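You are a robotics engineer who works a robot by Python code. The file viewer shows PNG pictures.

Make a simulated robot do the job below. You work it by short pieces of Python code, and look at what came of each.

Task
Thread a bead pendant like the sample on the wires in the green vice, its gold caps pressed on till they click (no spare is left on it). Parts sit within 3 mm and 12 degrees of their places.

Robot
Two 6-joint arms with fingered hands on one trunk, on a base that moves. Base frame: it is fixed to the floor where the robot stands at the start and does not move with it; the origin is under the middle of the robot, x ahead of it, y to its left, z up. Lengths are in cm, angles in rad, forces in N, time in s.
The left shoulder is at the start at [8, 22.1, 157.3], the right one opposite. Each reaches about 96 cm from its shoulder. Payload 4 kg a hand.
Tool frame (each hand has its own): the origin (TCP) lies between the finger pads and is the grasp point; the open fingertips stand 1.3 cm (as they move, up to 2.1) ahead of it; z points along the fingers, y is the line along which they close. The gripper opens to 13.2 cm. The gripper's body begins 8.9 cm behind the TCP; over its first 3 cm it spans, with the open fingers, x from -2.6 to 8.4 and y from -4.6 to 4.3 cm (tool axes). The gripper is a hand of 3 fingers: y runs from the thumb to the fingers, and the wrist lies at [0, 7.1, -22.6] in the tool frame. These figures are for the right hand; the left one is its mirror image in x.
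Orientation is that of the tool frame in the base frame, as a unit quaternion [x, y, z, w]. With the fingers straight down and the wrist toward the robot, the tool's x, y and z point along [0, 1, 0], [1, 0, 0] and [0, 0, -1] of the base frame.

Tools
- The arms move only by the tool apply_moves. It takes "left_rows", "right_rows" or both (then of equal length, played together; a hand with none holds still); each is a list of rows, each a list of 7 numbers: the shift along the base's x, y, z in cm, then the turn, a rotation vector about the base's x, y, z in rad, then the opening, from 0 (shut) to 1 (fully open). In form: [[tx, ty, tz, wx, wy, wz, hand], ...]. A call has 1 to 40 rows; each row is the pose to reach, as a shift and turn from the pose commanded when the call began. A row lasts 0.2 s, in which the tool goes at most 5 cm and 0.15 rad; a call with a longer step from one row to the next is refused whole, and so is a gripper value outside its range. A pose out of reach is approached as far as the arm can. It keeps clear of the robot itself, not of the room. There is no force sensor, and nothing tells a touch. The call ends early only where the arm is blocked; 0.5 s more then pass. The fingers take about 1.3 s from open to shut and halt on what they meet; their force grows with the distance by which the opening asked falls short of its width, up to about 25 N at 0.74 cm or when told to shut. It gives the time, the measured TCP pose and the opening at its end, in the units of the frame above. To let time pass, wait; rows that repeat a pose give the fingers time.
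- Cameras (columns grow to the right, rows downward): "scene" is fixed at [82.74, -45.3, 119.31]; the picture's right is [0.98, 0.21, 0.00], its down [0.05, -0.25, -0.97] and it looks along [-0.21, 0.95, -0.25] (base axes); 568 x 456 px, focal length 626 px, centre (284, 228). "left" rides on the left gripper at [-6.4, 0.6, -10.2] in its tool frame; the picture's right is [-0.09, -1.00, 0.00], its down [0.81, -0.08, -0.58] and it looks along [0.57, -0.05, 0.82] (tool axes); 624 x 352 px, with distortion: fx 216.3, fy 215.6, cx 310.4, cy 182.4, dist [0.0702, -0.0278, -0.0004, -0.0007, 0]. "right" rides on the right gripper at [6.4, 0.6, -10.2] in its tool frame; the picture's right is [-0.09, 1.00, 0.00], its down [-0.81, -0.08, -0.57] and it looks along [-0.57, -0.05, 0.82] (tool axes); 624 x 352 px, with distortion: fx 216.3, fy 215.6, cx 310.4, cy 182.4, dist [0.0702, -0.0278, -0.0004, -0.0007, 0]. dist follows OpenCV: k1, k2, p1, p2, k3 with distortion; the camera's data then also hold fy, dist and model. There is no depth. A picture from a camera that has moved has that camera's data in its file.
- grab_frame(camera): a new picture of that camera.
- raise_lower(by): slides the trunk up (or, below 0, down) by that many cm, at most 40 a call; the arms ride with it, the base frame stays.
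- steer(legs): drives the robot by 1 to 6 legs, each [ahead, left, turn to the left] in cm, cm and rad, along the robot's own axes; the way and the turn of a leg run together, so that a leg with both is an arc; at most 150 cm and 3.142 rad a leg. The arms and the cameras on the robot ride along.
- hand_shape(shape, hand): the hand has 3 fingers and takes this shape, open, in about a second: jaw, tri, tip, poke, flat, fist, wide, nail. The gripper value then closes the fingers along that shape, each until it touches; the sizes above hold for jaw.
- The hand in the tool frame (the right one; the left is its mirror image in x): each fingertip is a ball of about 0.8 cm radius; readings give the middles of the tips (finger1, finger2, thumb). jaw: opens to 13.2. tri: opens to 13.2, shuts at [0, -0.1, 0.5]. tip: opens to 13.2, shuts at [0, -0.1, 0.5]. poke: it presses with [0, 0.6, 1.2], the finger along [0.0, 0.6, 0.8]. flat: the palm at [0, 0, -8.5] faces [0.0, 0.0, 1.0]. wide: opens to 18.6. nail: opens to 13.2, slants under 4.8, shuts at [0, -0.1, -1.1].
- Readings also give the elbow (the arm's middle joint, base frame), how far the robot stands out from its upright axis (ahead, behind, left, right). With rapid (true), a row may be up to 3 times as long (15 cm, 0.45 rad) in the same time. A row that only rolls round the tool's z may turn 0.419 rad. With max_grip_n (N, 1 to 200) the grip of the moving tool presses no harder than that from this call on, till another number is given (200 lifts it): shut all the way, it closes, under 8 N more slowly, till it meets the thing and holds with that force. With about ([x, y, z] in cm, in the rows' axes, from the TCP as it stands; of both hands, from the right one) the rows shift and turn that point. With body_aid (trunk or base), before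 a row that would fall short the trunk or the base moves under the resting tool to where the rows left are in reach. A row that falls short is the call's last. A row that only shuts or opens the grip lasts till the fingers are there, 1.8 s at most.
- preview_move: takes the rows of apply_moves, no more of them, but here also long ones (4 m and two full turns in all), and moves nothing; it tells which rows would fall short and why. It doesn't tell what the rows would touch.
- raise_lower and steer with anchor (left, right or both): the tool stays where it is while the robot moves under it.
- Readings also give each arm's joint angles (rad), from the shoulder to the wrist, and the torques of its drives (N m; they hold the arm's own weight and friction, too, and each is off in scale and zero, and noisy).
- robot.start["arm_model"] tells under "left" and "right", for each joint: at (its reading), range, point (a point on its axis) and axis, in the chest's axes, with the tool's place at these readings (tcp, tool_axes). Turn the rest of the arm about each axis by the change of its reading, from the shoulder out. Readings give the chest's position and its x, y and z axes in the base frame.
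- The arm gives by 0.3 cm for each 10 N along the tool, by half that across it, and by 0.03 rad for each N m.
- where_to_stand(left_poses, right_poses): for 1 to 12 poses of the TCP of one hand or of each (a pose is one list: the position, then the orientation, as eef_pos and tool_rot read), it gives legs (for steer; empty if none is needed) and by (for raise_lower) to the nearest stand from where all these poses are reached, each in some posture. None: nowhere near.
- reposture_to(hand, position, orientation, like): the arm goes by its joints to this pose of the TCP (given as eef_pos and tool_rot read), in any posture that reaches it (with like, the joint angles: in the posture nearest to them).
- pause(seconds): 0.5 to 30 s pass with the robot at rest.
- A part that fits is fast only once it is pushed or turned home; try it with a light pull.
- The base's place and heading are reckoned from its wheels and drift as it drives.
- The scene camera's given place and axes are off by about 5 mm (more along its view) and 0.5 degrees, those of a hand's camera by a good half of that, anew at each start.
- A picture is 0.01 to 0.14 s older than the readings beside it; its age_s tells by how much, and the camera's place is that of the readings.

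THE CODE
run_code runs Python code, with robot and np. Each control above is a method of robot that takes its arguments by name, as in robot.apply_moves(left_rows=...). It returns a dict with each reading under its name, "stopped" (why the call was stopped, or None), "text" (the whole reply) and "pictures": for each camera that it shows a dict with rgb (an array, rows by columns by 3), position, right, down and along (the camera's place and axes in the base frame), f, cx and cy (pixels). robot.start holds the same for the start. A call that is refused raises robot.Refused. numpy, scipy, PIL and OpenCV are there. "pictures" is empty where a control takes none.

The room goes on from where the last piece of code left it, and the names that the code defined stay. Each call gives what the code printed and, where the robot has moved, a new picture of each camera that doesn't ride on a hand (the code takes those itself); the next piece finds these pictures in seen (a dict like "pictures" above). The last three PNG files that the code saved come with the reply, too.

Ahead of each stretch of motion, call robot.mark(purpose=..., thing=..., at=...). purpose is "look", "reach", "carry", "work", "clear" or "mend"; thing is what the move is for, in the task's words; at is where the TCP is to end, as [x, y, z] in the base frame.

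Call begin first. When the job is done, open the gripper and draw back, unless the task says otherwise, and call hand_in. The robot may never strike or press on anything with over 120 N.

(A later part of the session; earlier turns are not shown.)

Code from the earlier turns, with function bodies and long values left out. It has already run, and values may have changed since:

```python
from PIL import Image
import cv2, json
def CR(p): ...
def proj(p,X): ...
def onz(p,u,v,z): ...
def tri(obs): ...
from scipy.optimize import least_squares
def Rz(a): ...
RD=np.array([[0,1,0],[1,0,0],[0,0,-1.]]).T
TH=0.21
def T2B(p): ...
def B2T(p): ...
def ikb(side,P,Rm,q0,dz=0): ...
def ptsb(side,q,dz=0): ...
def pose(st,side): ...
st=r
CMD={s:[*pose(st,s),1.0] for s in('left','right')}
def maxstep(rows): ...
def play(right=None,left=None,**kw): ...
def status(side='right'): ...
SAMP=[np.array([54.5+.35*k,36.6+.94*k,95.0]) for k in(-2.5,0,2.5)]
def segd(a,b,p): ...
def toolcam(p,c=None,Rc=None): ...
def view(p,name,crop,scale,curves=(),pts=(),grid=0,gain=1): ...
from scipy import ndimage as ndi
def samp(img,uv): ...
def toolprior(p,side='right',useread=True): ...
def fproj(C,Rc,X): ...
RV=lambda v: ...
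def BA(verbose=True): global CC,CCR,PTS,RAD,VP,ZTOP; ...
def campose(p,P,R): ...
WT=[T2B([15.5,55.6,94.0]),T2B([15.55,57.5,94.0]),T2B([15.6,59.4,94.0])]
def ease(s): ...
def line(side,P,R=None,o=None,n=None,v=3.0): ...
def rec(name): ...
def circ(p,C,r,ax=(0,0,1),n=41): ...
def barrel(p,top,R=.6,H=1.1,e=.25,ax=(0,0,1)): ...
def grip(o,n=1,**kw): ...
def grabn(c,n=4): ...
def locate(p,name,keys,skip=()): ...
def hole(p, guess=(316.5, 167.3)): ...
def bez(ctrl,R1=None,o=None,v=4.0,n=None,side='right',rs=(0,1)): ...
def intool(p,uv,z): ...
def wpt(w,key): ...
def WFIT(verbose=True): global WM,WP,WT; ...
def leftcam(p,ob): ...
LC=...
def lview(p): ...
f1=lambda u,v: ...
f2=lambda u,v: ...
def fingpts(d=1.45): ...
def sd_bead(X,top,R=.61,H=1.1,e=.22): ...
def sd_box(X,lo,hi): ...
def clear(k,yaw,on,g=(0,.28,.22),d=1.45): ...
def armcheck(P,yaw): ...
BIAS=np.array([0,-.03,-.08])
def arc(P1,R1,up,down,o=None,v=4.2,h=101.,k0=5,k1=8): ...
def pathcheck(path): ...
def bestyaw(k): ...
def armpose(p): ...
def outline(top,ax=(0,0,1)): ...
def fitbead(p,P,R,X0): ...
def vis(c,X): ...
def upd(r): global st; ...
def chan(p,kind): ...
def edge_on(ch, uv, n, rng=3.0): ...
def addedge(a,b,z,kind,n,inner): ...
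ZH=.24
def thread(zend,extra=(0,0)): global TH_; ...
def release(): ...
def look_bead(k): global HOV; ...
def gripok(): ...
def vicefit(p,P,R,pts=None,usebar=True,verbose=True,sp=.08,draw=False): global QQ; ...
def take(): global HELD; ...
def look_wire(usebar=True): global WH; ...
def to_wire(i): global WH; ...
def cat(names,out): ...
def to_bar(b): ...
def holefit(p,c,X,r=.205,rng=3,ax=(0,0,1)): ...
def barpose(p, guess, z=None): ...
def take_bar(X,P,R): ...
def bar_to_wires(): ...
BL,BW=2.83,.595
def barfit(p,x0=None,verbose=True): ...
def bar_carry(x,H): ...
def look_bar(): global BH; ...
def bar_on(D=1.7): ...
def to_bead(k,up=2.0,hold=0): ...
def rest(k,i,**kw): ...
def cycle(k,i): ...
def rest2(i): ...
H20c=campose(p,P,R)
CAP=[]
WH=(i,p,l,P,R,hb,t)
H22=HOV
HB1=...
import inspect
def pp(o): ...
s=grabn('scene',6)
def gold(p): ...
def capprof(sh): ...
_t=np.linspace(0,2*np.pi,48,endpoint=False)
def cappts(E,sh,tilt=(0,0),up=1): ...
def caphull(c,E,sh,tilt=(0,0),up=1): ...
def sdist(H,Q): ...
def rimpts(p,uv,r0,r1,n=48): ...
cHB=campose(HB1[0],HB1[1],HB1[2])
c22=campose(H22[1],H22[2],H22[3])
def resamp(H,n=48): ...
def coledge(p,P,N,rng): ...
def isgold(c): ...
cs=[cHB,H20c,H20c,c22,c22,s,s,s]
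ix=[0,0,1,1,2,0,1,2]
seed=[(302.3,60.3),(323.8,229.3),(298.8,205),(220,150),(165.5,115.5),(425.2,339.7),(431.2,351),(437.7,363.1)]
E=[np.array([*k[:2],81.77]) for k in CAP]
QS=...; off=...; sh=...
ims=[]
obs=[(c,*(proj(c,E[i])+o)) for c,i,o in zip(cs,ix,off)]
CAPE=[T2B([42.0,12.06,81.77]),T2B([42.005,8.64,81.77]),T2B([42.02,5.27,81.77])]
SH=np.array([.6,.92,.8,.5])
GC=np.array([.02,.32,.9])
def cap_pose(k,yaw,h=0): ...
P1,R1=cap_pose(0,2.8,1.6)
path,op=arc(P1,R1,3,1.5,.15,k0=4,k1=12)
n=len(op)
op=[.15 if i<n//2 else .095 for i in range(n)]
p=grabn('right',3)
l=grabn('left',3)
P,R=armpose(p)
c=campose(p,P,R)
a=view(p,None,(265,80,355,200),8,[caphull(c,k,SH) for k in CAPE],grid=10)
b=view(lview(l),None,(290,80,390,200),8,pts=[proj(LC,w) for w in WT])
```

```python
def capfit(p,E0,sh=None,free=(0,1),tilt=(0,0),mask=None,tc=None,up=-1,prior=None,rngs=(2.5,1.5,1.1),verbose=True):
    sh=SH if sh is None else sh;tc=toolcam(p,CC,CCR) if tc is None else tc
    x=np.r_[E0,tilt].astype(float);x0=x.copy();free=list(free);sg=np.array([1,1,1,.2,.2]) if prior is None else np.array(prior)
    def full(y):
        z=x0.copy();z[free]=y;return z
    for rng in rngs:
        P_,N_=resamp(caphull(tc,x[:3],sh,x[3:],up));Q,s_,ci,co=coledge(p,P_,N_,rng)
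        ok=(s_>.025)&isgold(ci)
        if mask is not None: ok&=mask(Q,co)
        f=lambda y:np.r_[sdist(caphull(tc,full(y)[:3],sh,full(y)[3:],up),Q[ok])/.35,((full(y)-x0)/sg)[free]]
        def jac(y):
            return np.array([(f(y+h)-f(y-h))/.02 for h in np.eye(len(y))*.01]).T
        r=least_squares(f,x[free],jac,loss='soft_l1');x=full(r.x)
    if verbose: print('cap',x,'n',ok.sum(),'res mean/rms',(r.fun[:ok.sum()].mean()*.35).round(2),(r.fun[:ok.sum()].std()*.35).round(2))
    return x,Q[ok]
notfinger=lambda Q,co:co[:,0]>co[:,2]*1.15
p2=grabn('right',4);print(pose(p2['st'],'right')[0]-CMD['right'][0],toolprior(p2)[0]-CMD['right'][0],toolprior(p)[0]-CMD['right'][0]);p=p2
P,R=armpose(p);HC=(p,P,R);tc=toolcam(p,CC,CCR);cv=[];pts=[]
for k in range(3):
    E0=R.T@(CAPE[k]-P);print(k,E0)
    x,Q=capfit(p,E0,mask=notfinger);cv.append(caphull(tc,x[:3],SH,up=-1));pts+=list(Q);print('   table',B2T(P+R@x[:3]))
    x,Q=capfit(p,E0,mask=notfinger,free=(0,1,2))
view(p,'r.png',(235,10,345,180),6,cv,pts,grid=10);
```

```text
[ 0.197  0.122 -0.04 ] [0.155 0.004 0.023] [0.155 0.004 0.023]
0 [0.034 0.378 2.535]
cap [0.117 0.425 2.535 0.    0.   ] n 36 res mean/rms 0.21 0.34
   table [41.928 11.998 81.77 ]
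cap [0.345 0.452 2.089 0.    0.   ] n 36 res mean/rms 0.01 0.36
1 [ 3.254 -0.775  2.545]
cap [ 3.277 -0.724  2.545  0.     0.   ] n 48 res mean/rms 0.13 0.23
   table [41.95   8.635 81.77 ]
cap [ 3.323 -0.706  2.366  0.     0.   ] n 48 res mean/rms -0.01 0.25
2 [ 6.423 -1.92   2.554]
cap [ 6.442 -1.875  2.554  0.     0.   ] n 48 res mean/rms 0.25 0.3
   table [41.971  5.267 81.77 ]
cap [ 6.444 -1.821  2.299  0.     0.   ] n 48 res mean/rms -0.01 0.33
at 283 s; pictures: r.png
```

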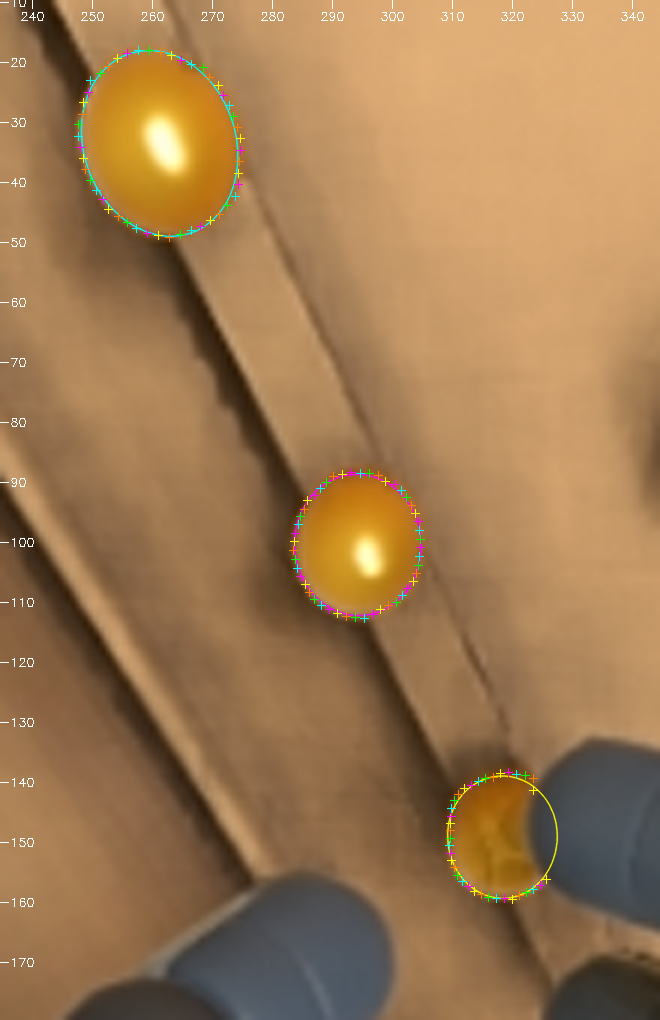

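```python
def cap_down(E,extra=(0,0,0)):
    P0,Rc,o=CMD['right'];d=Rc@(np.array(E)-GC)+extra;lat=d*[1,1,0]
    robot.mark(purpose='reach',thing='gold cap',at=list(map(float,P0+d)))
    play(right=([(P0+lat+[0,0,d[2]*s],Rc) for s in(.15,.5,.85,1)],[o]*4));status()
    return d
dd=cap_down([.11,.425,2.5])
p=grabn('right',4);P,R=armpose(p);HD=(p,P,R);tc=toolcam(p,CC,CCR);cv=[];pts=[];ED=[]
print(toolprior(p)[0]-CMD['right'][0])
for k,E0 in enumerate(([.117,.425,2.535],[3.277,-.724,2.545],[6.442,-1.875,2.554])):
    E0=np.array(E0)-R.T@dd;print(k,E0)
    x,Q=capfit(p,E0,mask=notfinger);cv.append(caphull(tc,x[:3],SH,up=-1));pts+=list(Q);print('   table',B2T(P+R@x[:3]));ED.append(x[:3])
view(p,'r.png',(230,0,350,195),6,cv,pts,grid=10);
```

```text
right t 284.5 T [42.254 11.924 82.78 ] err [ 0.073 -0.013  0.03 ] rot [-0.002 -0.004 -0.003] gap 1.44 [[1.15, 1.32, 0.47], [-1.23, 1.52, 0.51], [-0.02, -1.62, 0.41]] q [-0.187, 0.604, 0.0, 0.925, -0.415, -0.939, -2.468] chest [11.49, 32.94, 139.39]
[ 0.117 -0.109  0.039]
0 [0.03  0.316 0.935]
cap [-0.039  0.326  0.935  0.     0.   ] n 45 res mean/rms 0.41 0.22
   table [41.921 12.03  81.776]
1 [ 3.19  -0.833  0.945]
cap [ 3.116 -0.85   0.945  0.     0.   ] n 48 res mean/rms 0.37 0.34
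   table [41.968  8.663 81.774]
2 [ 6.355 -1.984  0.954]
cap [ 6.29  -2.021  0.954  0.     0.   ] n 48 res mean/rms 0.42 0.34
   table [42.004  5.28  81.774]
at 285 s; pictures: scene, r.png
```

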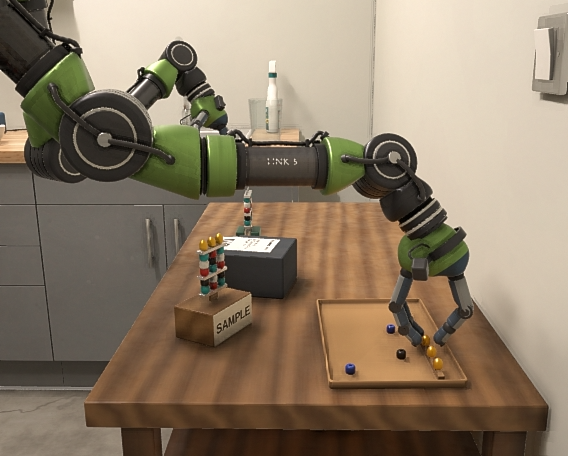

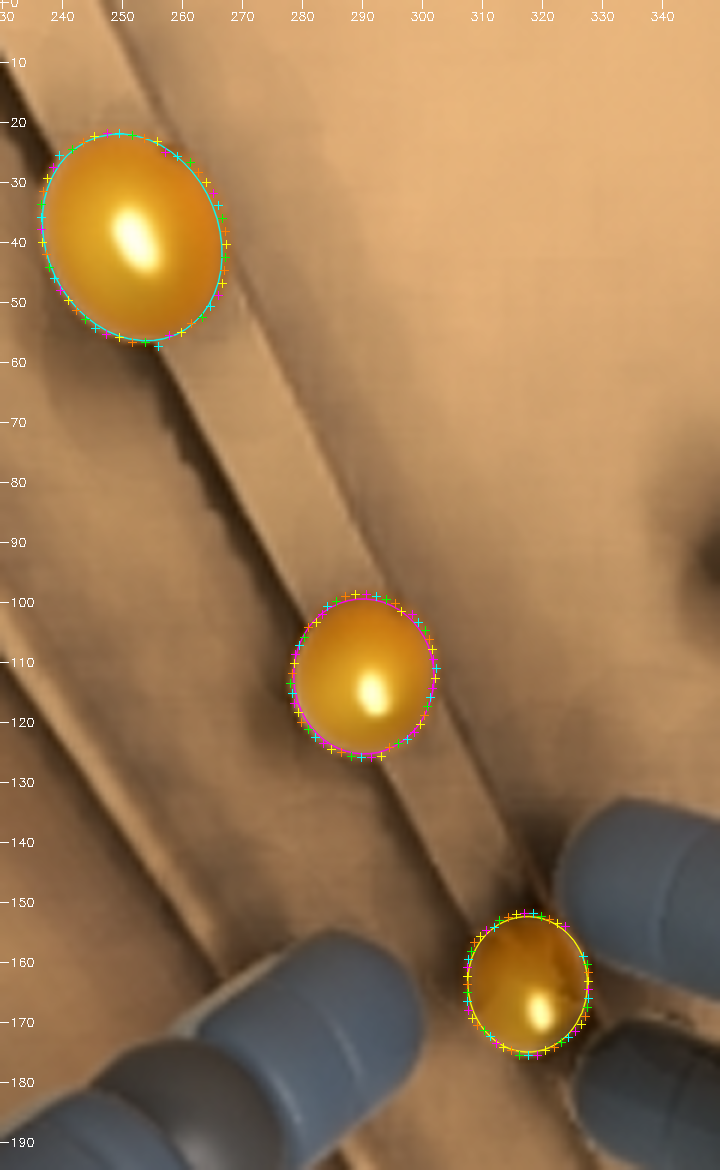

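```python
grip(0,max_grip_n=1.8);status()
q=grabn('right',4);x,Q=capfit(q,ED[0]);x2,_=capfit(q,ED[0],free=(0,1,3,4));HG=(q,x)
x0,_=capfit(HD[0],ED[0],free=(0,1,3,4))
Image.fromarray(np.hstack([view(z,None,(290,130,345,195),11,[caphull(tc,e[:3],SH,up=-1)],grid=10,gain=1.2) for z,e in((HD[0],ED[0]),(q,x))])).save('r.png')
print(st['right_joint torques'],HD[0]['st']['right_joint torques'])
```

```text
right t 285.8 T [42.266 11.931 82.78 ] err [ 0.083 -0.003  0.03 ] rot [-0.002 -0.004 -0.003] gap 0.17 [[1.17, 0.72, 0.52], [-1.18, 0.92, 0.51], [-0.02, -0.89, 0.4]] q [-0.187, 0.604, 0.0, 0.923, -0.417, -0.937, -2.468] chest [11.5, 32.95, 139.39]
cap [0.004 0.404 0.935 0.    0.   ] n 28 res mean/rms -0.13 0.81
cap [ 0.187  0.459  0.935 -0.141  0.674] n 25 res mean/rms -0.03 0.64
cap [-0.029  0.328  0.935  0.026  0.137] n 48 res mean/rms 0.15 0.28
[-0.94, 21.38, 0.37, 7.47, -0.32, 0.34, -0.07] [-0.97, 21.92, 0.37, 7.14, -0.44, 0.52, -0.01]
at 286 s; pictures: scene, r.png
```

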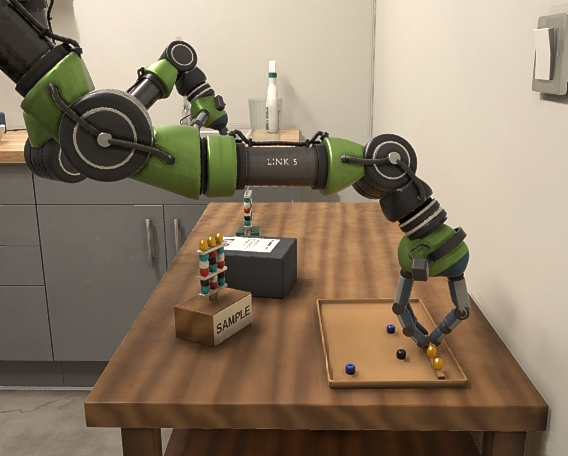

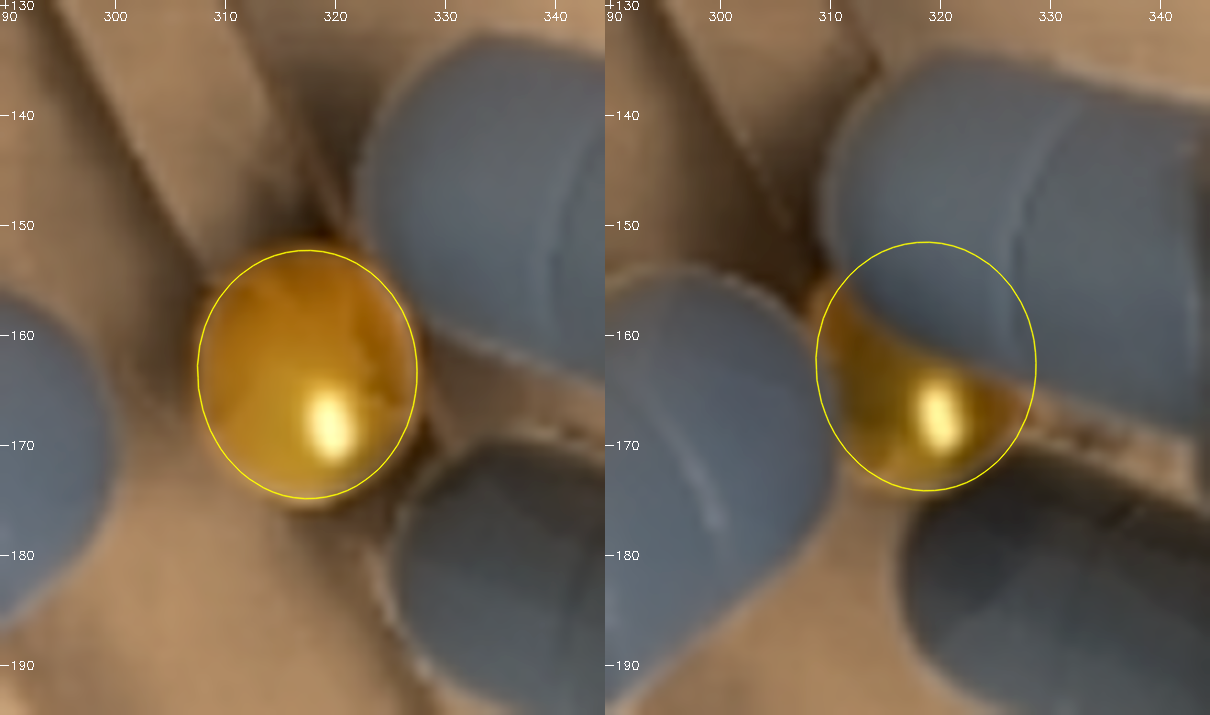

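```python
def hilite(p,uv,r=5):
    u,v=map(int,np.round(uv));b=p['rgb'][v-r:v+r+1,u-r:u+r+1].astype(float).sum(2);w=np.clip(b-(b.max()+np.median(b))/2,0,None);yy,xx=np.mgrid[v-r:v+r+1,u-r:u+r+1]
    return np.array([(w*xx).sum(),(w*yy).sum()])/w.sum()
for z in(HD[0],q): print(hilite(z,(320,168)),hilite(z,(292,115)),hilite(z,(252,39),7))
P0,Rc,_=CMD['right']
robot.mark(purpose='carry',thing='gold cap',at=list(map(float,WT[1]+[0,0,1.8])))
play(right=([(P0+[0,0,z],Rc) for z in(.15,.5,1.1,1.7,2.0)],[0]*5));status()
q2=grabn('right',4);print(hilite(q2,(320,168)))
Image.fromarray(np.hstack([view(z,None,(290,130,345,195),11,[caphull(tc,x[:3],SH,up=-1)],grid=10,gain=1.2) for z in(q,q2)])).save('r.png')
view(grabn('scene',3),'s.png',(400,300,460,380),10);
```

```text
[319.544 168.224] [291.601 115.224] [252.013  39.377]
[319.897 167.568] [291.78  115.211] [252.139  39.31 ]
right t 287.3 T [42.159 12.005 84.86 ] err [-0.037  0.047  0.11 ] rot [-0.002 -0.007 -0.003] gap 0.0 [[1.22, 0.55, 0.51], [-1.23, 0.73, 0.58], [-0.07, -0.7, 0.32]] q [-0.188, 0.593, 0.0, 1.0, -0.4, -0.998, -2.498] chest [11.49, 32.95, 139.39]
[322.321 167.51 ]
at 287 s; pictures: scene, r.png, s.png
```

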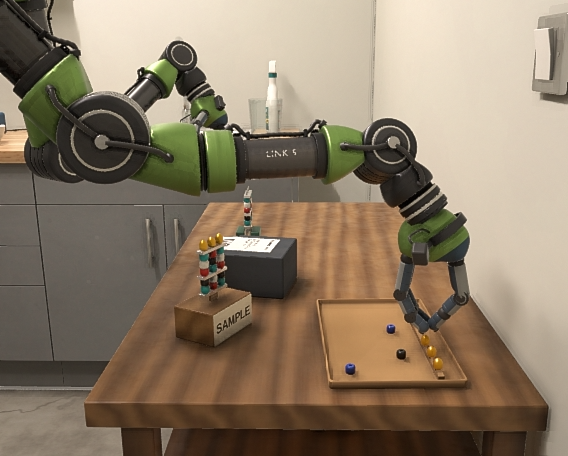

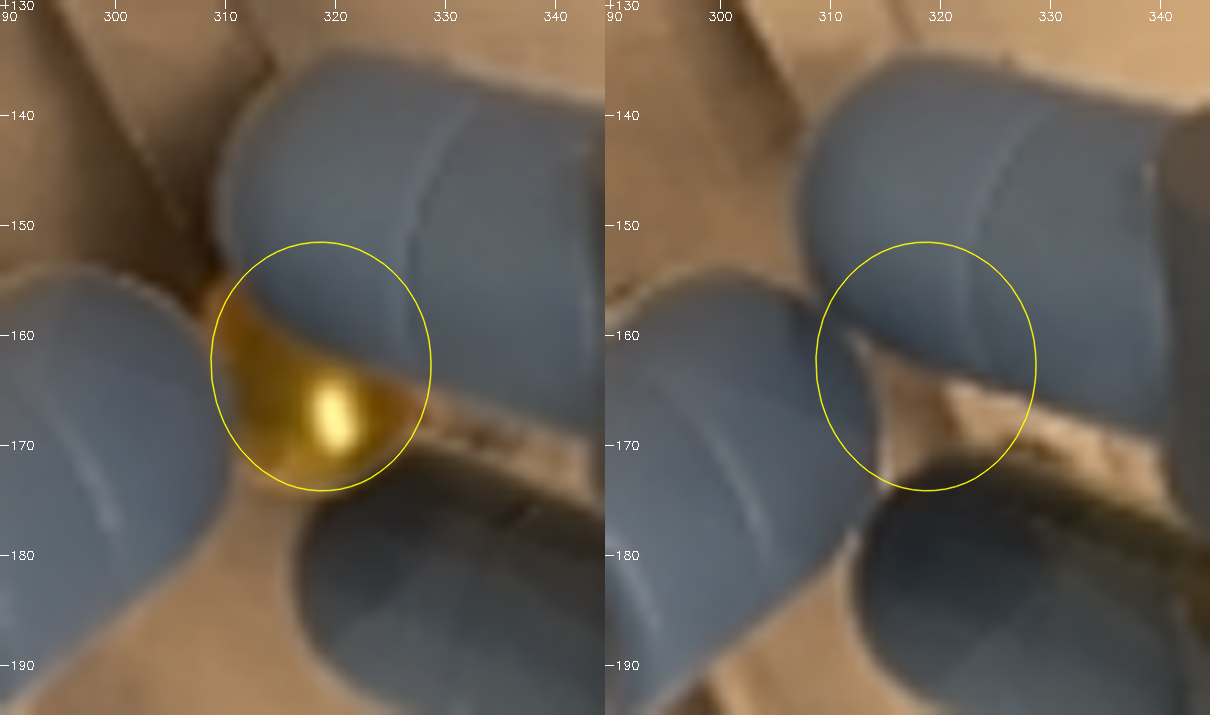

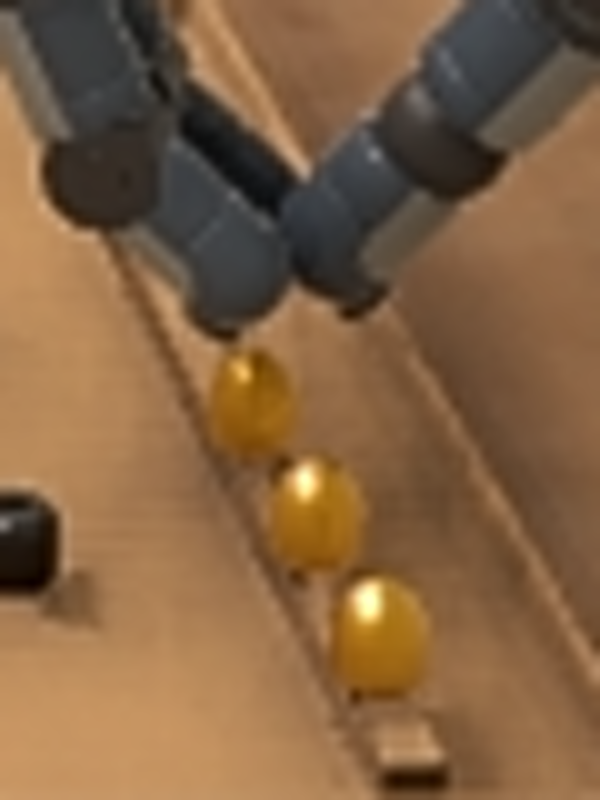

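```python
S2=grabn('scene',12);P,R=armpose(q2);ft=np.array(st['right_fingertips']);FT=[P+R@f for f in ft]
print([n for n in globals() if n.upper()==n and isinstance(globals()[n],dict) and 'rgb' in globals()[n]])
print(proj(S2,FT),proj(S2,CAPE),B2T(P))
a=view(S2,None,(410,312,450,382),14,grid=5,gain=1.1)
Image.fromarray(np.hstack([a,view(S2,None,(195,228,230,263),28,grid=5)])).save('r.png')
print(SC['position'] if 'SC' in globals() else None)
```

```text
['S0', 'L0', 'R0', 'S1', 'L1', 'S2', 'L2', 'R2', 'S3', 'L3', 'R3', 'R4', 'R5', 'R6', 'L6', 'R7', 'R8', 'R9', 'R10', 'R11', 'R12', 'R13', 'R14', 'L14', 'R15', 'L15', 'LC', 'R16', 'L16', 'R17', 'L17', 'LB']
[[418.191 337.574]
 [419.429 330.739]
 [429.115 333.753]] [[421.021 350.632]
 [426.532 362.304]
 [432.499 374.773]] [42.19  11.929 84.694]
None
at 287 s; pictures: r.png
```

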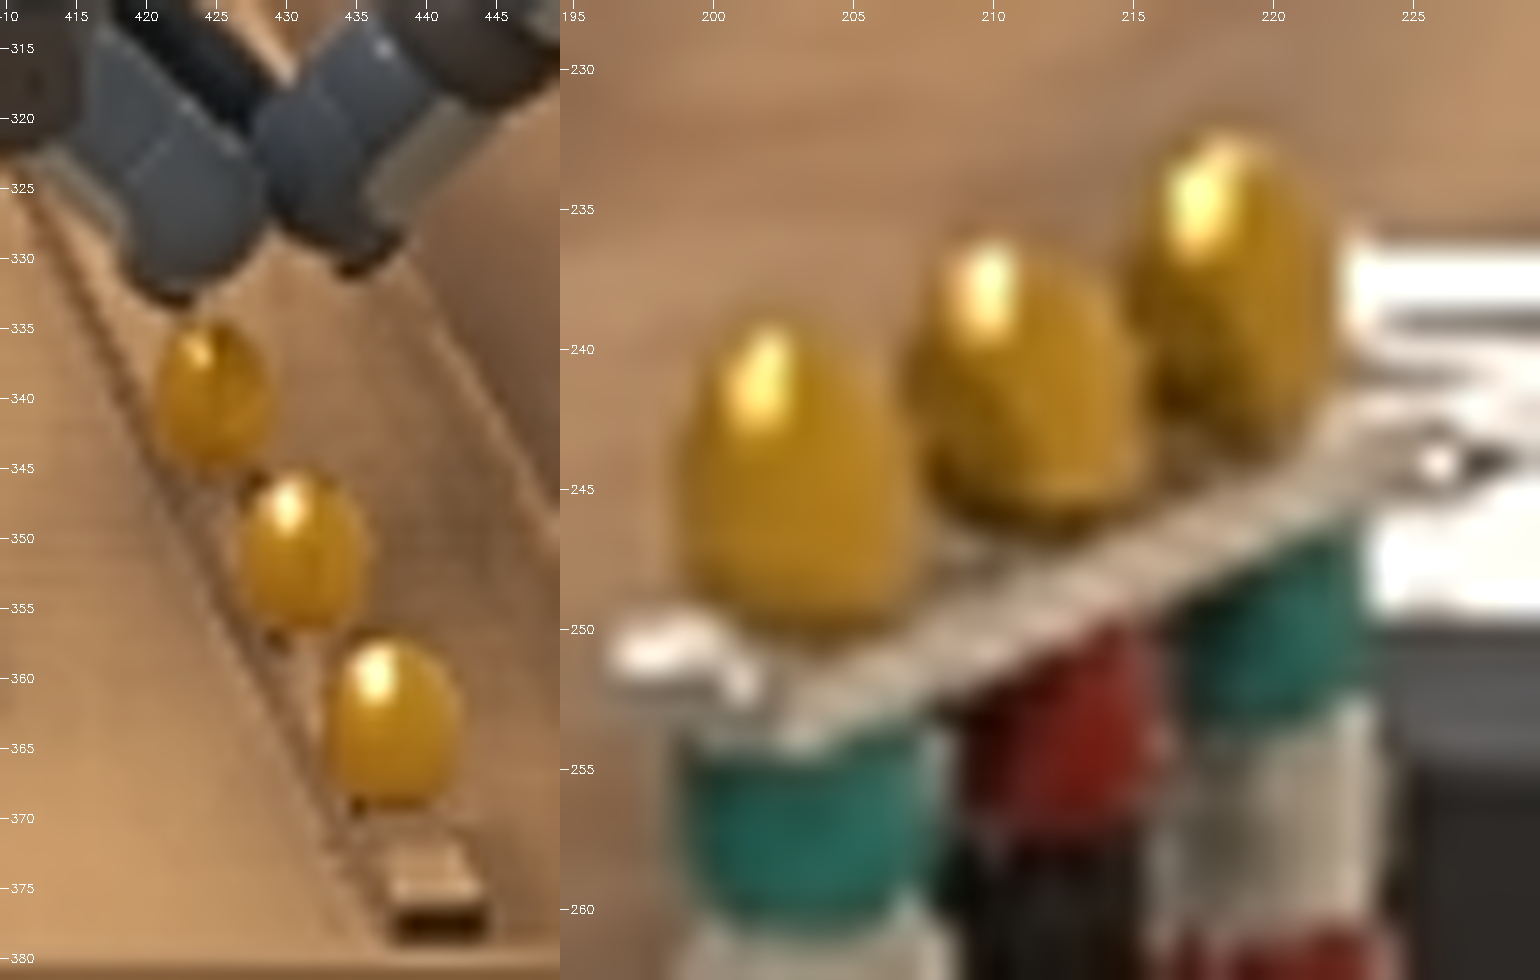

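```python
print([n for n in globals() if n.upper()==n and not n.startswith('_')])
views={'HB1':cHB,'H20':H20c,'H22':c22,'HC':campose(*HC),'HD':campose(*HD)}
def rail(z,xc=41.96,hw=.4,y0=3.5,y1=27.5): return [[T2B([xc+s*hw,y,z]) for y in np.linspace(y0,y1,40)] for s in(-1,1)]
ims=[]
for k,c in views.items():
    print(k,B2T(c['position']))
ims=[view(c22,None,(120,70,360,250),5,[proj(c22,r) for r in rail(81.27)]+[proj(c22,rail(80.57)[0])],grid=20,gain=1.1)]
Image.fromarray(ims[0]).save('r.png')
c=views['HC'];view(c,'s.png',(180,0,380,200),5,[proj(c,r) for r in rail(81.27)]+[proj(c,rail(80.57)[0])],grid=20);
view(cHB,'t.png',(250,0,370,220),4,[proj(cHB,r) for r in rail(81.27,y0=9)],grid=20);
```

```text
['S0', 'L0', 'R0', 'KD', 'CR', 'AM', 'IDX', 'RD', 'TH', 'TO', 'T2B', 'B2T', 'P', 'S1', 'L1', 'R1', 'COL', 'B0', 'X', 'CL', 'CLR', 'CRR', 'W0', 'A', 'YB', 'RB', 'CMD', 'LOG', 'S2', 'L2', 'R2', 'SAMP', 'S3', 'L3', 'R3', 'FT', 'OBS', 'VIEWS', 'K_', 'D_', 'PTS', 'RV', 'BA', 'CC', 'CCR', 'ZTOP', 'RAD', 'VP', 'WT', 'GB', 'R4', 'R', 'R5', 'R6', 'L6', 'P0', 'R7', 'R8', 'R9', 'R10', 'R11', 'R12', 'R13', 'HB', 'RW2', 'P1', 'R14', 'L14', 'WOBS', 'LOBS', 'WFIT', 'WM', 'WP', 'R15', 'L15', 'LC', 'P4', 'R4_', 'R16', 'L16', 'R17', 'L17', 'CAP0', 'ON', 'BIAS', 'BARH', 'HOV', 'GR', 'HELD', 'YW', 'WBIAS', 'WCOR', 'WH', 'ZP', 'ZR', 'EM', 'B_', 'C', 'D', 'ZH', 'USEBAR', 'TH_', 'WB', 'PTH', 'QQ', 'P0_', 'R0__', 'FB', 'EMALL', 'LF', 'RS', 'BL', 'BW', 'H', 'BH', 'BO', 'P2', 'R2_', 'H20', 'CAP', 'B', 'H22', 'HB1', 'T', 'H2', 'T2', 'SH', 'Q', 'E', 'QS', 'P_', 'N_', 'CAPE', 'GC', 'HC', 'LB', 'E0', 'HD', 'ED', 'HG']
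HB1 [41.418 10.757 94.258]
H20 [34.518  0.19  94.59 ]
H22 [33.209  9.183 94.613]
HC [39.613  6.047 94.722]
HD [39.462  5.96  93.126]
at 287 s; pictures: r.png, s.png, t.png
```

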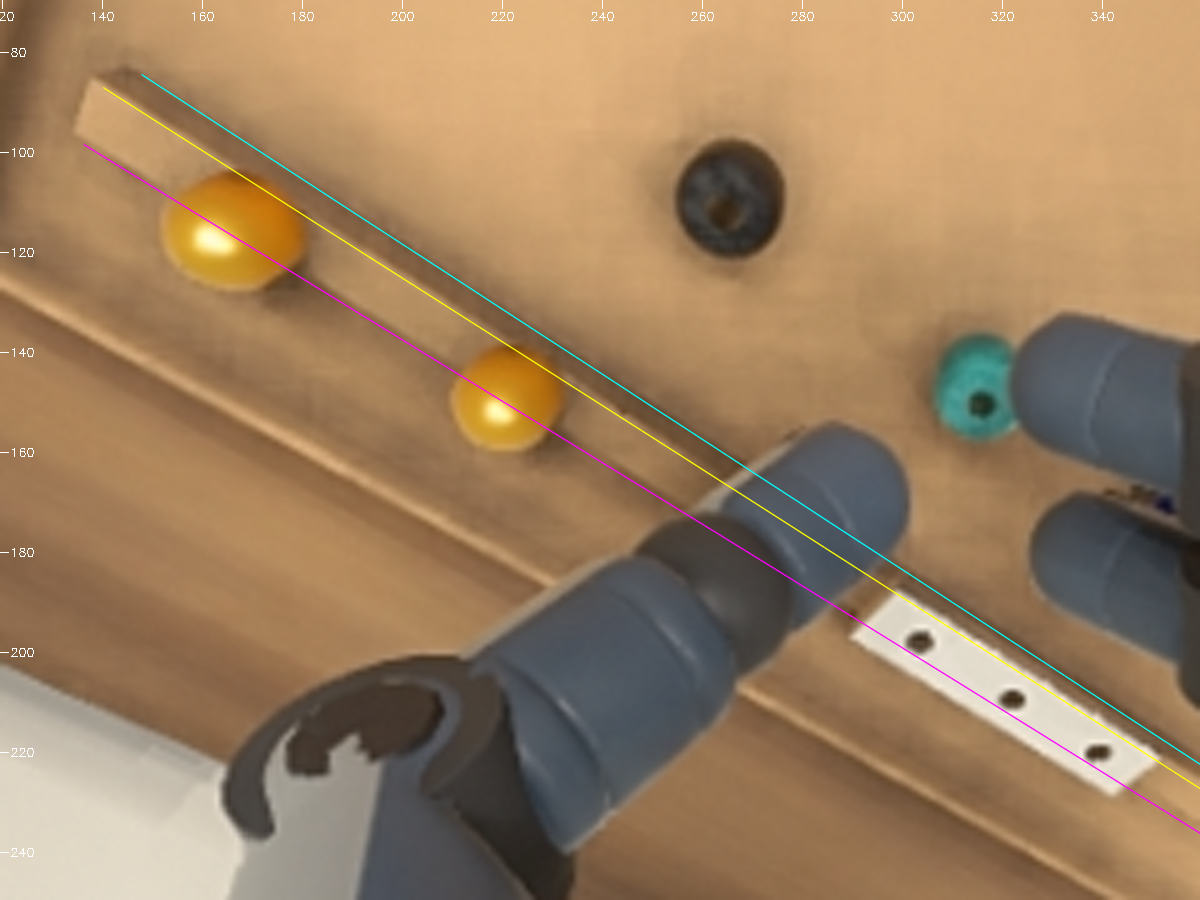

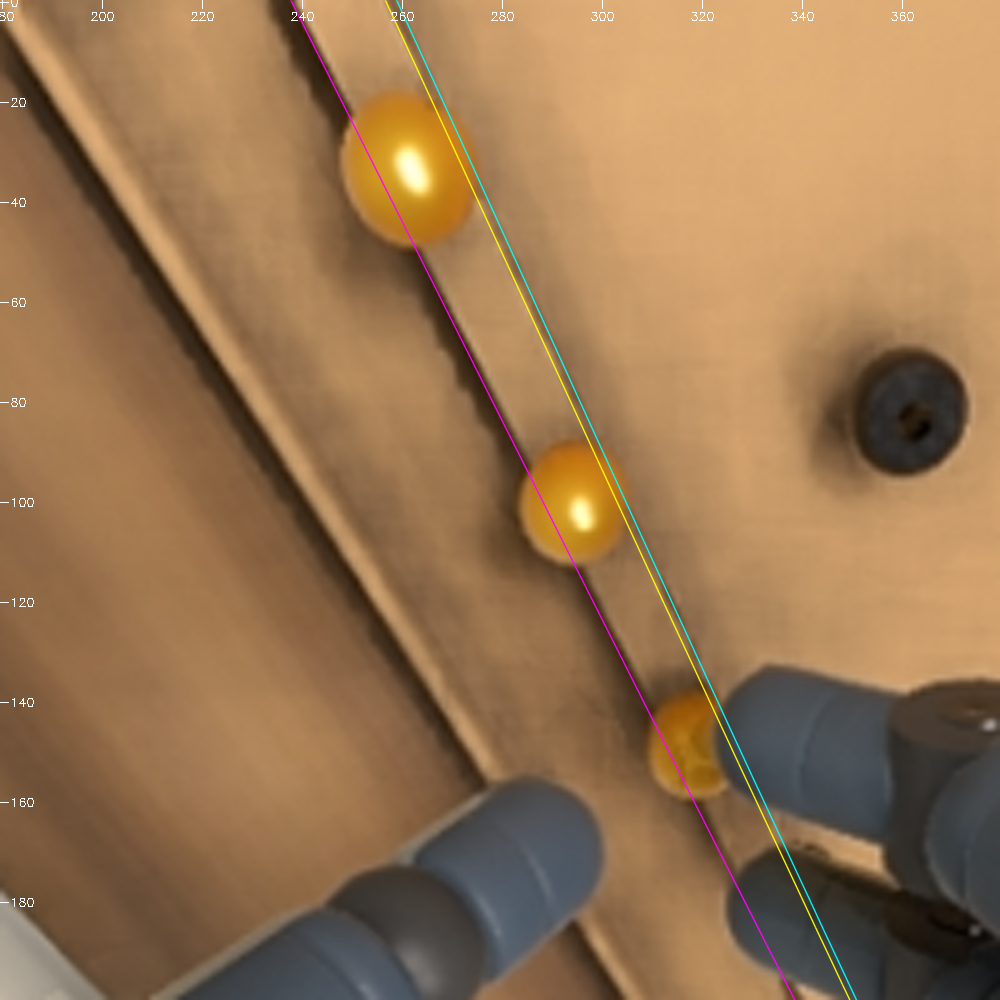

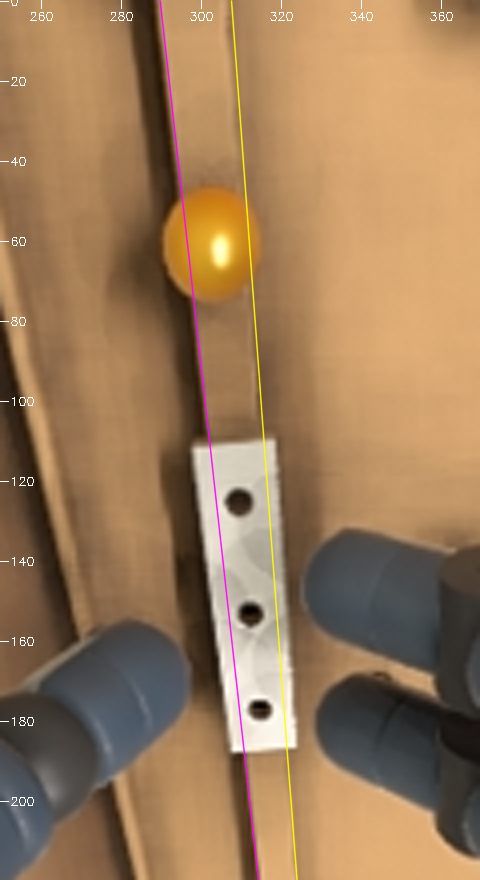

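```python
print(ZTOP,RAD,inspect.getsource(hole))
BK=T2B([38.2,9.4,ZTOP]);ims=[]
for k,c in views.items():
    u=np.round(proj(c,BK));print(k,u)
    if 20<u[0]<600 and 20<u[1]<330: ims.append(view(c,None,(u[0]-20,u[1]-20,u[0]+20,u[1]+20),8,[barrel(c,BK)],pts=[proj(c,BK)],grid=10,gain=1.8))
Image.fromarray(np.hstack(ims)).save('r.png')
view(H20c,'s.png',(200,100,400,300),5,[proj(H20c,r) for r in rail(81.27)]+[proj(H20c,rail(80.57)[0])],grid=20);
```

```text
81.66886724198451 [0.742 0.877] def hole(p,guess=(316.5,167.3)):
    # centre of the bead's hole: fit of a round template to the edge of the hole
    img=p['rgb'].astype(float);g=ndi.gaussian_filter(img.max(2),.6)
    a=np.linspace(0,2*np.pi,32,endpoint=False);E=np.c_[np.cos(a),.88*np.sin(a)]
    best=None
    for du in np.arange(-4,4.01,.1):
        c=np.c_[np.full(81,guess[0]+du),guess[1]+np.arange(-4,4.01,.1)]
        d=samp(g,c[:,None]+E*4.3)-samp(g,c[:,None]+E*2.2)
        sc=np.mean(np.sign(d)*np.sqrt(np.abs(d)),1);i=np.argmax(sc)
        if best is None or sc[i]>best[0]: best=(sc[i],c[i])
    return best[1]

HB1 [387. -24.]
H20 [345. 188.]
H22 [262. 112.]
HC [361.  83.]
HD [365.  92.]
at 287 s; pictures: r.png, s.png
```

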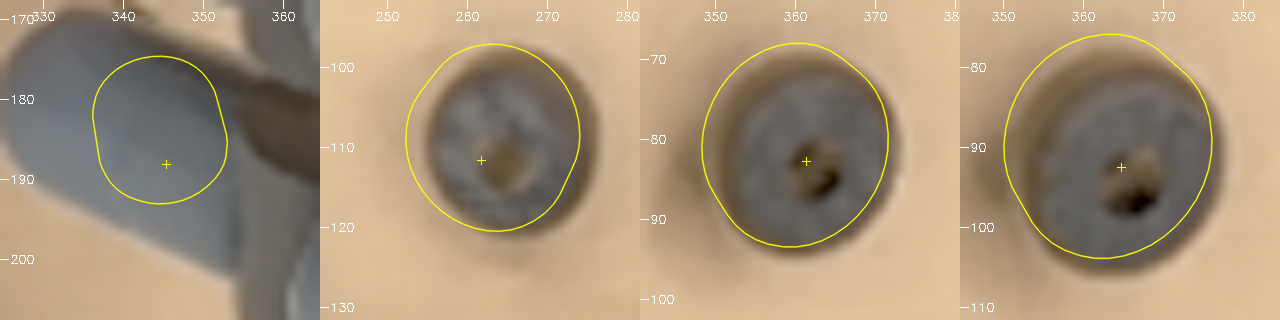

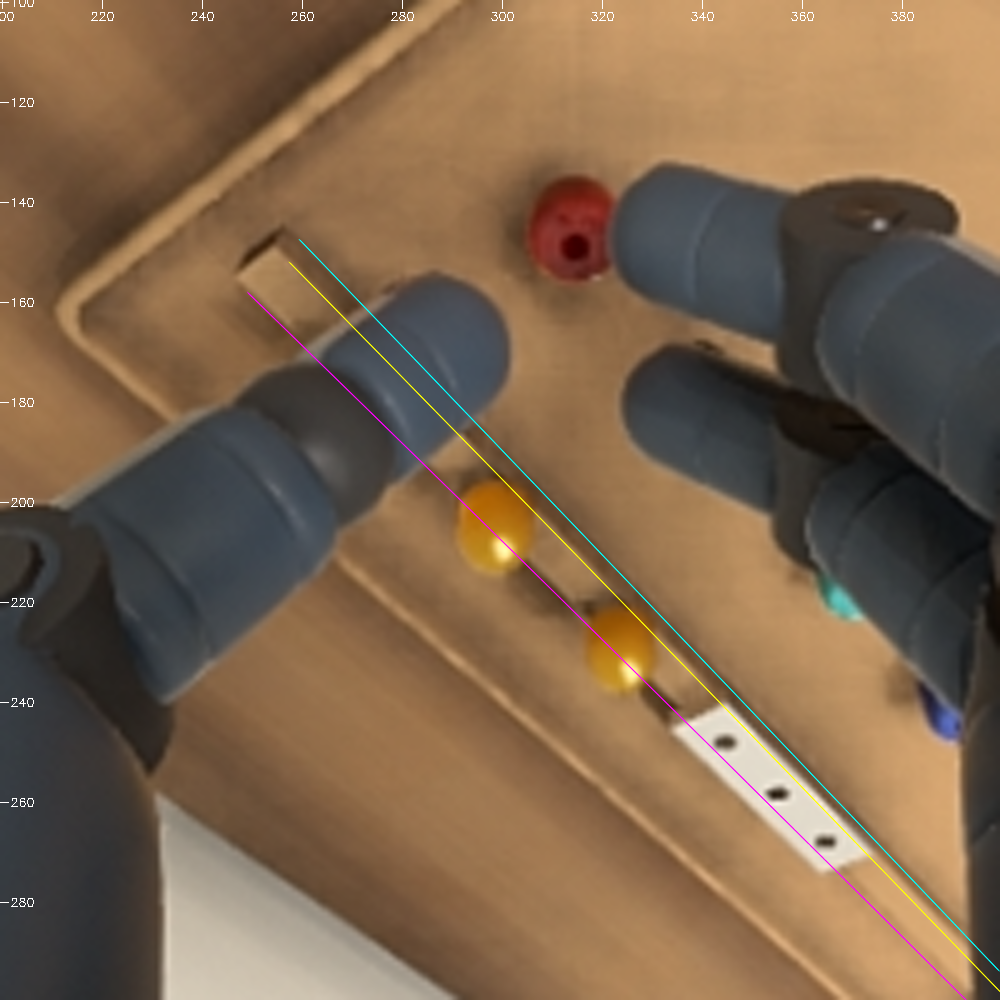

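```python
def capprof(sh):
    a,cu,cl,z0=sh[:4];e=sh[4] if len(sh)>4 else 2.
    up=[(a*np.cos(t)**(2/e),cu*np.sin(t)) for t in np.linspace(0,np.pi/2-1e-6,16)]
    lo=[(a*np.sqrt(max(1-(z/cl)**2,0)),-z) for z in np.linspace(0,z0,7)[1:]]
    return np.array(up+lo)
def hull2(uv):
    h=cv2.convexHull(uv.astype(np.float32),returnPoints=False)[:,0];return uv[np.r_[h,h[0]]]
def beadpts(top,R=.6,H=1.1,e=.25):
    pr=np.array([(R-e+e*np.cos(a),z) for a in np.linspace(0,np.pi/2,5) for z in(-(e-e*np.sin(a)),-H+e-e*np.sin(a))])
    return np.stack([np.outer(pr[:,0],np.cos(_t)),np.outer(pr[:,0],np.sin(_t)),np.repeat(pr[:,1:],48,1)],-1).reshape(-1,3)+top
names=list(views);vis={'HB1':[0],'H20':[0,1],'H22':[1,2,'b'],'HC':[0,1,2,'b'],'HD':[0,1,2,'b']}
# x: caps xy(6), zE, bead xy, rail x(y=5),x(y=15),hw,z, shape a,cu,z0,e, bias, poses
x0=np.r_[42.0,12.03,42.0,8.65,42.0,5.27,81.7,38.18,9.52,42.0,41.96,.4,81.25,.6,1.0,.45,1.6,0,np.zeros(6*5)]
sg=np.r_[[1]*13,.02,.15,.1,.3,.3,np.tile([.07]*3+[.003]*3,5)]
def camx(x,j):
    c=views[names[j]];d=x[18+6*j:24+6*j];return c['position']+d[:3],RV(d[3:])@CR(c).T
def shp(x): return [x[13],x[14],.7,x[15],x[16]]
def obj(x,j,k):
    C,Rc=camx(x,j)
    if k=='b': return hull2(fproj(C,Rc,beadpts(T2B([x[7],x[8],ZTOP]))))
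    return hull2(fproj(C,Rc,cappts(T2B([x[2*k],x[2*k+1],x[6]]),shp(x))))
YS={'HB1':[(9.8,11),(13,14.2)],'H20':[(3.6,4.3),(7,7.6),(10,11),(13.6,14.6)],'H22':[(3.6,4.5),(6.2,7.8),(9.6,11)],'HC':[(6.3,7.7),(9.7,11)],'HD':[(6.3,7.7),(9.6,11)]}
def railp(x,j,s,ys):
    C,Rc=camx(x,j);X=np.array([T2B([x[9]+(x[10]-x[9])*(y-5)/10+s*x[11],y,x[12]]) for y in ys]);u=fproj(C,Rc,X);n=fproj(C,Rc,X+T2B([s*.05,0,0])-T2B([0,0,0]))-u;t=fproj(C,Rc,X+T2B([0,.05,0])-T2B([0,0,0]))-u
    N=np.c_[t[:,1],-t[:,0]];N/=np.linalg.norm(N,axis=1)[:,None];return u,N*np.sign((N*n).sum(1))[:,None]
xx=x0.copy()
for rng in(2.5,1.3):
    OB=[];RE=[]
    for j,nm in enumerate(names):
        c=views[nm]
        for k in vis[nm]:
            P_,N_=resamp(obj(xx,j,k),32);Q,s_,ci,co=coledge(c,P_,N_,rng);ok=(s_>.025)&(co[:,0]>co[:,2]*1.15);OB.append((j,k,Q[ok]))
        ys=np.concatenate([np.linspace(a,b,4) for a,b in YS[nm]])
        for s_ in(1,-1):
            u,N_=railp(xx,j,s_,ys);g=ndi.gaussian_filter(c['rgb'].astype(float).mean(2),.5)/255;t,e=edge_on(g,u,N_,rng*.8+.3);ok=e>.012
            if ok.sum()>2: RE.append((j,s_,ys[ok],(u+t[:,None]*N_)[ok]))
    def f(x):
        o=[(x-x0)/sg]+[(sdist(obj(x,j,k),Q)-x[17])/.6 for j,k,Q in OB]
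        for j,s_,ys,Q in RE: u,N_=railp(x,j,s_,ys);o.append(((Q-u)*N_).sum(1)/.7)
        return np.concatenate(o)
    hs=np.minimum(sg*.1,.005)
    jac=lambda y:np.array([(f(y+h)-f(y-h))/(2*h.sum()) for h in np.diag(hs)]).T
    r=least_squares(f,xx,jac,loss='soft_l1',max_nfev=8,x_scale=hs);xx=r.x
sd=np.sqrt(np.diag(np.linalg.inv(r.jac.T@r.jac)));print(xx[:18],'\n',sd[:18],'\n',xx[18:].reshape(-1,6))
for j,s_,ys,Q in RE: u,N_=railp(xx,j,s_,ys);print(names[j],s_,len(ys),np.median(((Q-u)*N_).sum(1)).round(2),end='; ')
ims=[]
for j,k,Q in OB:
    H_=obj(xx,j,k);u=np.round(H_.mean(0));a=view(views[names[j]],None,(u[0]-20,u[1]-20,u[0]+20,u[1]+20),6,[H_]);ims.append(a)
ims+=[ims[0]*0]*(15-len(ims));Image.fromarray(np.vstack([np.hstack(ims[i:i+5]) for i in(0,5,10)])).save('r.png')
```

```text
[41.941 12.016 41.984  8.659 42.003  5.297 81.684 38.192  9.512 41.963 41.898  0.389 81.259  0.603  0.916  0.211  2.42   0.166] 
 [0.046 0.052 0.045 0.043 0.045 0.042 0.048 0.042 0.042 0.047 0.048 0.005 0.046 0.005 0.081 0.061 0.646 0.074] 
 [[-0.066 -0.059  0.038 -0.001  0.001  0.001]
 [-0.016  0.028  0.091  0.001  0.    -0.001]
 [ 0.042 -0.01  -0.019 -0.001 -0.002  0.002]
 [ 0.018  0.027 -0.053  0.001 -0.001 -0.   ]
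 [ 0.011  0.001 -0.107  0.001 -0.    -0.002]]
HB1 1 8 0.0; HB1 -1 8 0.1; H20 1 15 0.18; H20 -1 15 -0.05; H22 1 11 -0.17; H22 -1 12 0.1; HC 1 8 -0.0; HC -1 8 -0.11; HD 1 8 -0.0; HD -1 8 0.02;
at 287 s; pictures: r.png
```

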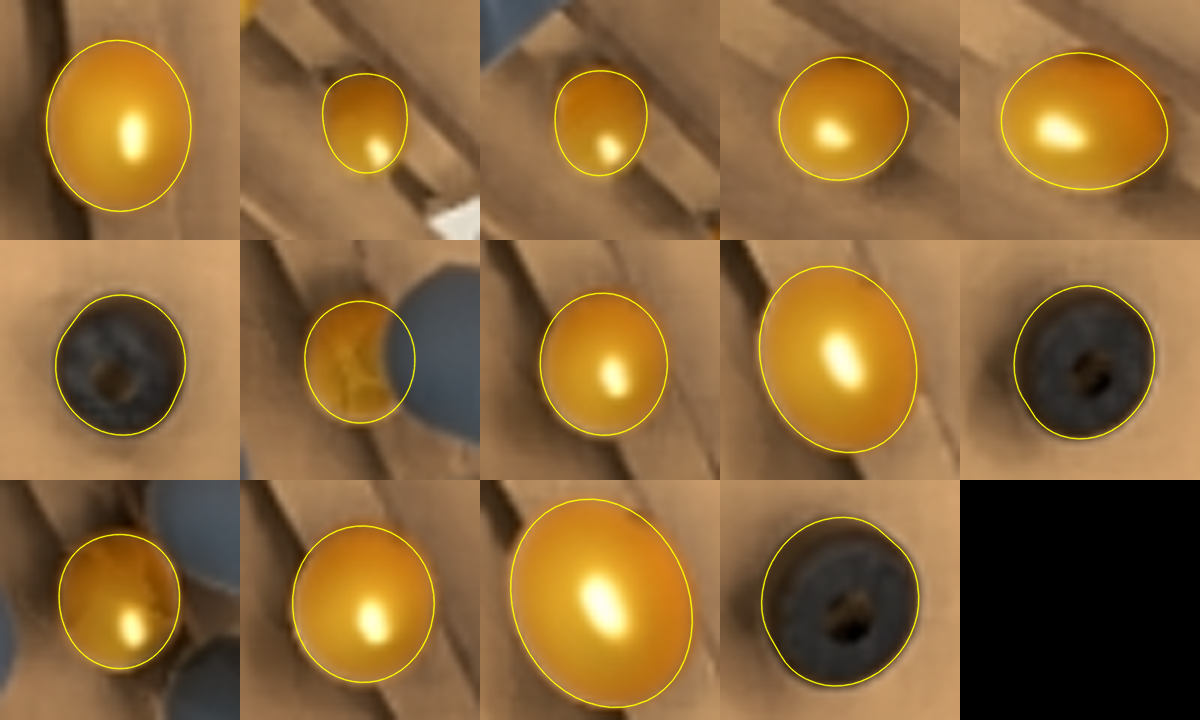

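```python
SH=np.array([.613,.926,.7,.22,2.42]);ZE=81.684;ZRAIL=81.26
CAPE=[T2B([xx[2*k],xx[2*k+1],ZE]) for k in range(3)]
def Rtilt(yaw,tau=.28): return Rz(TH+yaw-2.618)@RV([tau,0,0])@Rz(2.618)@RD
GT=np.array([0,.31,.55])
def balls(d):
    t=np.linspace(0,1,9)[:,None];o={}
    for n,x_ in(('B',1.2),('A',-1.2)): o[n]=(np.array([x_,d,.5])+t*[0,1.85,-1.7],.81)
    o['T']=(np.array([0,-d-.15,.41])+t*[0,-1.9,-1.9],.88);return o
Rt=Rtilt(2.618)
for d in(.9,1.55):
    for n,(F,r_) in balls(d).items():
        X=np.array([B2T(CAPE[0]+Rt@(f-GT)) for f in F]);e=B2T(CAPE[0])
        print(d,n,'ball',X[0]-e*[1,1,0],'radial %.2f'%np.linalg.norm((X[0]-e)[:2]),'rail %.2f'%(sd_box(X,(41.92-.39,3,80),(41.92+.39,28,ZRAIL))-r_).min(),'floor %.2f'%(X[:,2]-r_-80.57).min(),'rim %.2f'%(sd_box(X,(44.55,2,80),(45,29,81.25))-r_-.1).min())
for k in range(3):
    q_,e,m=ikb('right',CAPE[k]-Rt@GT,Rt,np.array(st['right_joint angles']));pb=ptsb('right',q_);print(k,q_,e,m,min(segd(pb[4],pb[5],s_) for s_ in SAMP))
for i,y in((1,3.11),(2,2.59),(0,3.63)):
    Rw=Rtilt(y);q_,e,m=ikb('right',WT[i]-Rw@GT,Rw,np.array(BH[0]['st']['right_joint angles']));print(i,q_,e,m)
```

```text
0.9 B ball [-1.111 -0.729 81.526] radial 1.33 rail -0.06 floor 0.15 rim 2.82
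0.9 A ball [ 0.089  1.268 82.101] radial 1.27 rail 0.03 floor 0.72 rim 1.75
0.9 T ball [ 1.178 -0.692 81.631] radial 1.37 rail 0.01 floor 0.18 rim 0.28
1.55 B ball [-1.674 -0.417 81.616] radial 1.72 rail 0.50 floor 0.24 rim 3.39
1.55 A ball [-0.474  1.581 82.191] radial 1.65 rail 0.12 floor 0.81 rim 2.31
1.55 T ball [ 1.741 -1.005 81.541] radial 2.01 rail 0.52 floor 0.09 rim -0.16
0 [-0.099  0.608  0.     0.901 -0.189 -0.933 -2.368] 2.956674726819842e-13 0.6342217927232059 16.144740405848395
1 [-0.042  0.6    0.     0.914 -0.15  -0.929 -2.439] 1.0303151371801832e-12 0.5625613428412795 17.57762433996142
2 [ 0.016  0.599  0.     0.915 -0.11  -0.922 -2.511] 2.208675430235785e-11 0.4909251403055497 19.172536241914482
1 [-0.964  0.631  0.     1.218 -0.353 -1.362 -2.076] 1.922530131640186e-11 0.6452620130521032
2 [-1.034  0.714  0.     1.071 -0.563 -1.564 -1.533] 3.3639915556967973e-11 0.4434816818382279
0 [-0.89   0.617  0.     1.244 -0.029 -1.261 -2.657] 1.140525622089068e-14 0.3452419961514628
at 287 s; pictures: none, as the robot has not moved
```

```python
def cx_(j):
    C,Rc=camx(xx,j);q=dict(views[names[j]]);q['position']=C;q['right'],q['down'],q['along']=Rc.T;return q
L_=lambda x,z:[T2B([x,y,z]) for y in np.linspace(3.5,20,40)]
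c=cx_(3);a=view(c,None,(200,60,320,200),6,[proj(c,L_(44.55,81.25)),proj(c,L_(44.85,81.25)),proj(c,L_(44.55,80.57))],grid=20)
c=cx_(2);b=view(c,None,(130,90,250,230),6,[proj(c,L_(44.55,81.25)),proj(c,L_(44.85,81.25)),proj(c,L_(44.55,80.57))],grid=20)
Image.fromarray(np.hstack([a,b])).save('r.png')
def report(k,Rt,G,ds=(.9,1.3)):
    e=B2T(CAPE[k])
    for d in ds:
        for n,(F,r_) in balls(d).items():
            X=np.array([B2T(CAPE[k]+Rt@(f-G)) for f in F]);r_-=.02 if n!='T' else .05
            print(d,n,X[0]-e*[1,1,0],'radial %.2f'%np.linalg.norm((X[0]-e)[:2]),'rail %.2f'%(sd_box(X,(e[0]-.02-.39,3,80),(e[0]-.02+.39,28,ZRAIL))-r_).min(),'floor %.2f'%(X[:,2]-r_-80.57).min(),'rim %.2f'%(sd_box(X,(44.55,2,80),(45,29,81.25))-r_-.1).min())
report(0,Rtilt(2.58,.27),GT)
```

```text
0.9 B [-1.138 -0.688 81.534] radial 1.33 rail -0.01 floor 0.17 rim 2.87
0.9 A [ 0.137  1.268 82.088] radial 1.28 rail 0.04 floor 0.73 rim 1.72
0.9 T [ 1.151 -0.737 81.638] radial 1.37 rail 0.04 floor 0.24 rim 0.37
1.3 B [-1.477 -0.482 81.587] radial 1.55 rail 0.33 floor 0.23 rim 3.21
1.3 A [-0.202  1.474 82.141] radial 1.49 rail 0.09 floor 0.78 rim 2.06
1.3 T [ 1.489 -0.943 81.584] radial 1.76 rail 0.34 floor 0.18 rim 0.10
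at 287 s; pictures: r.png
```

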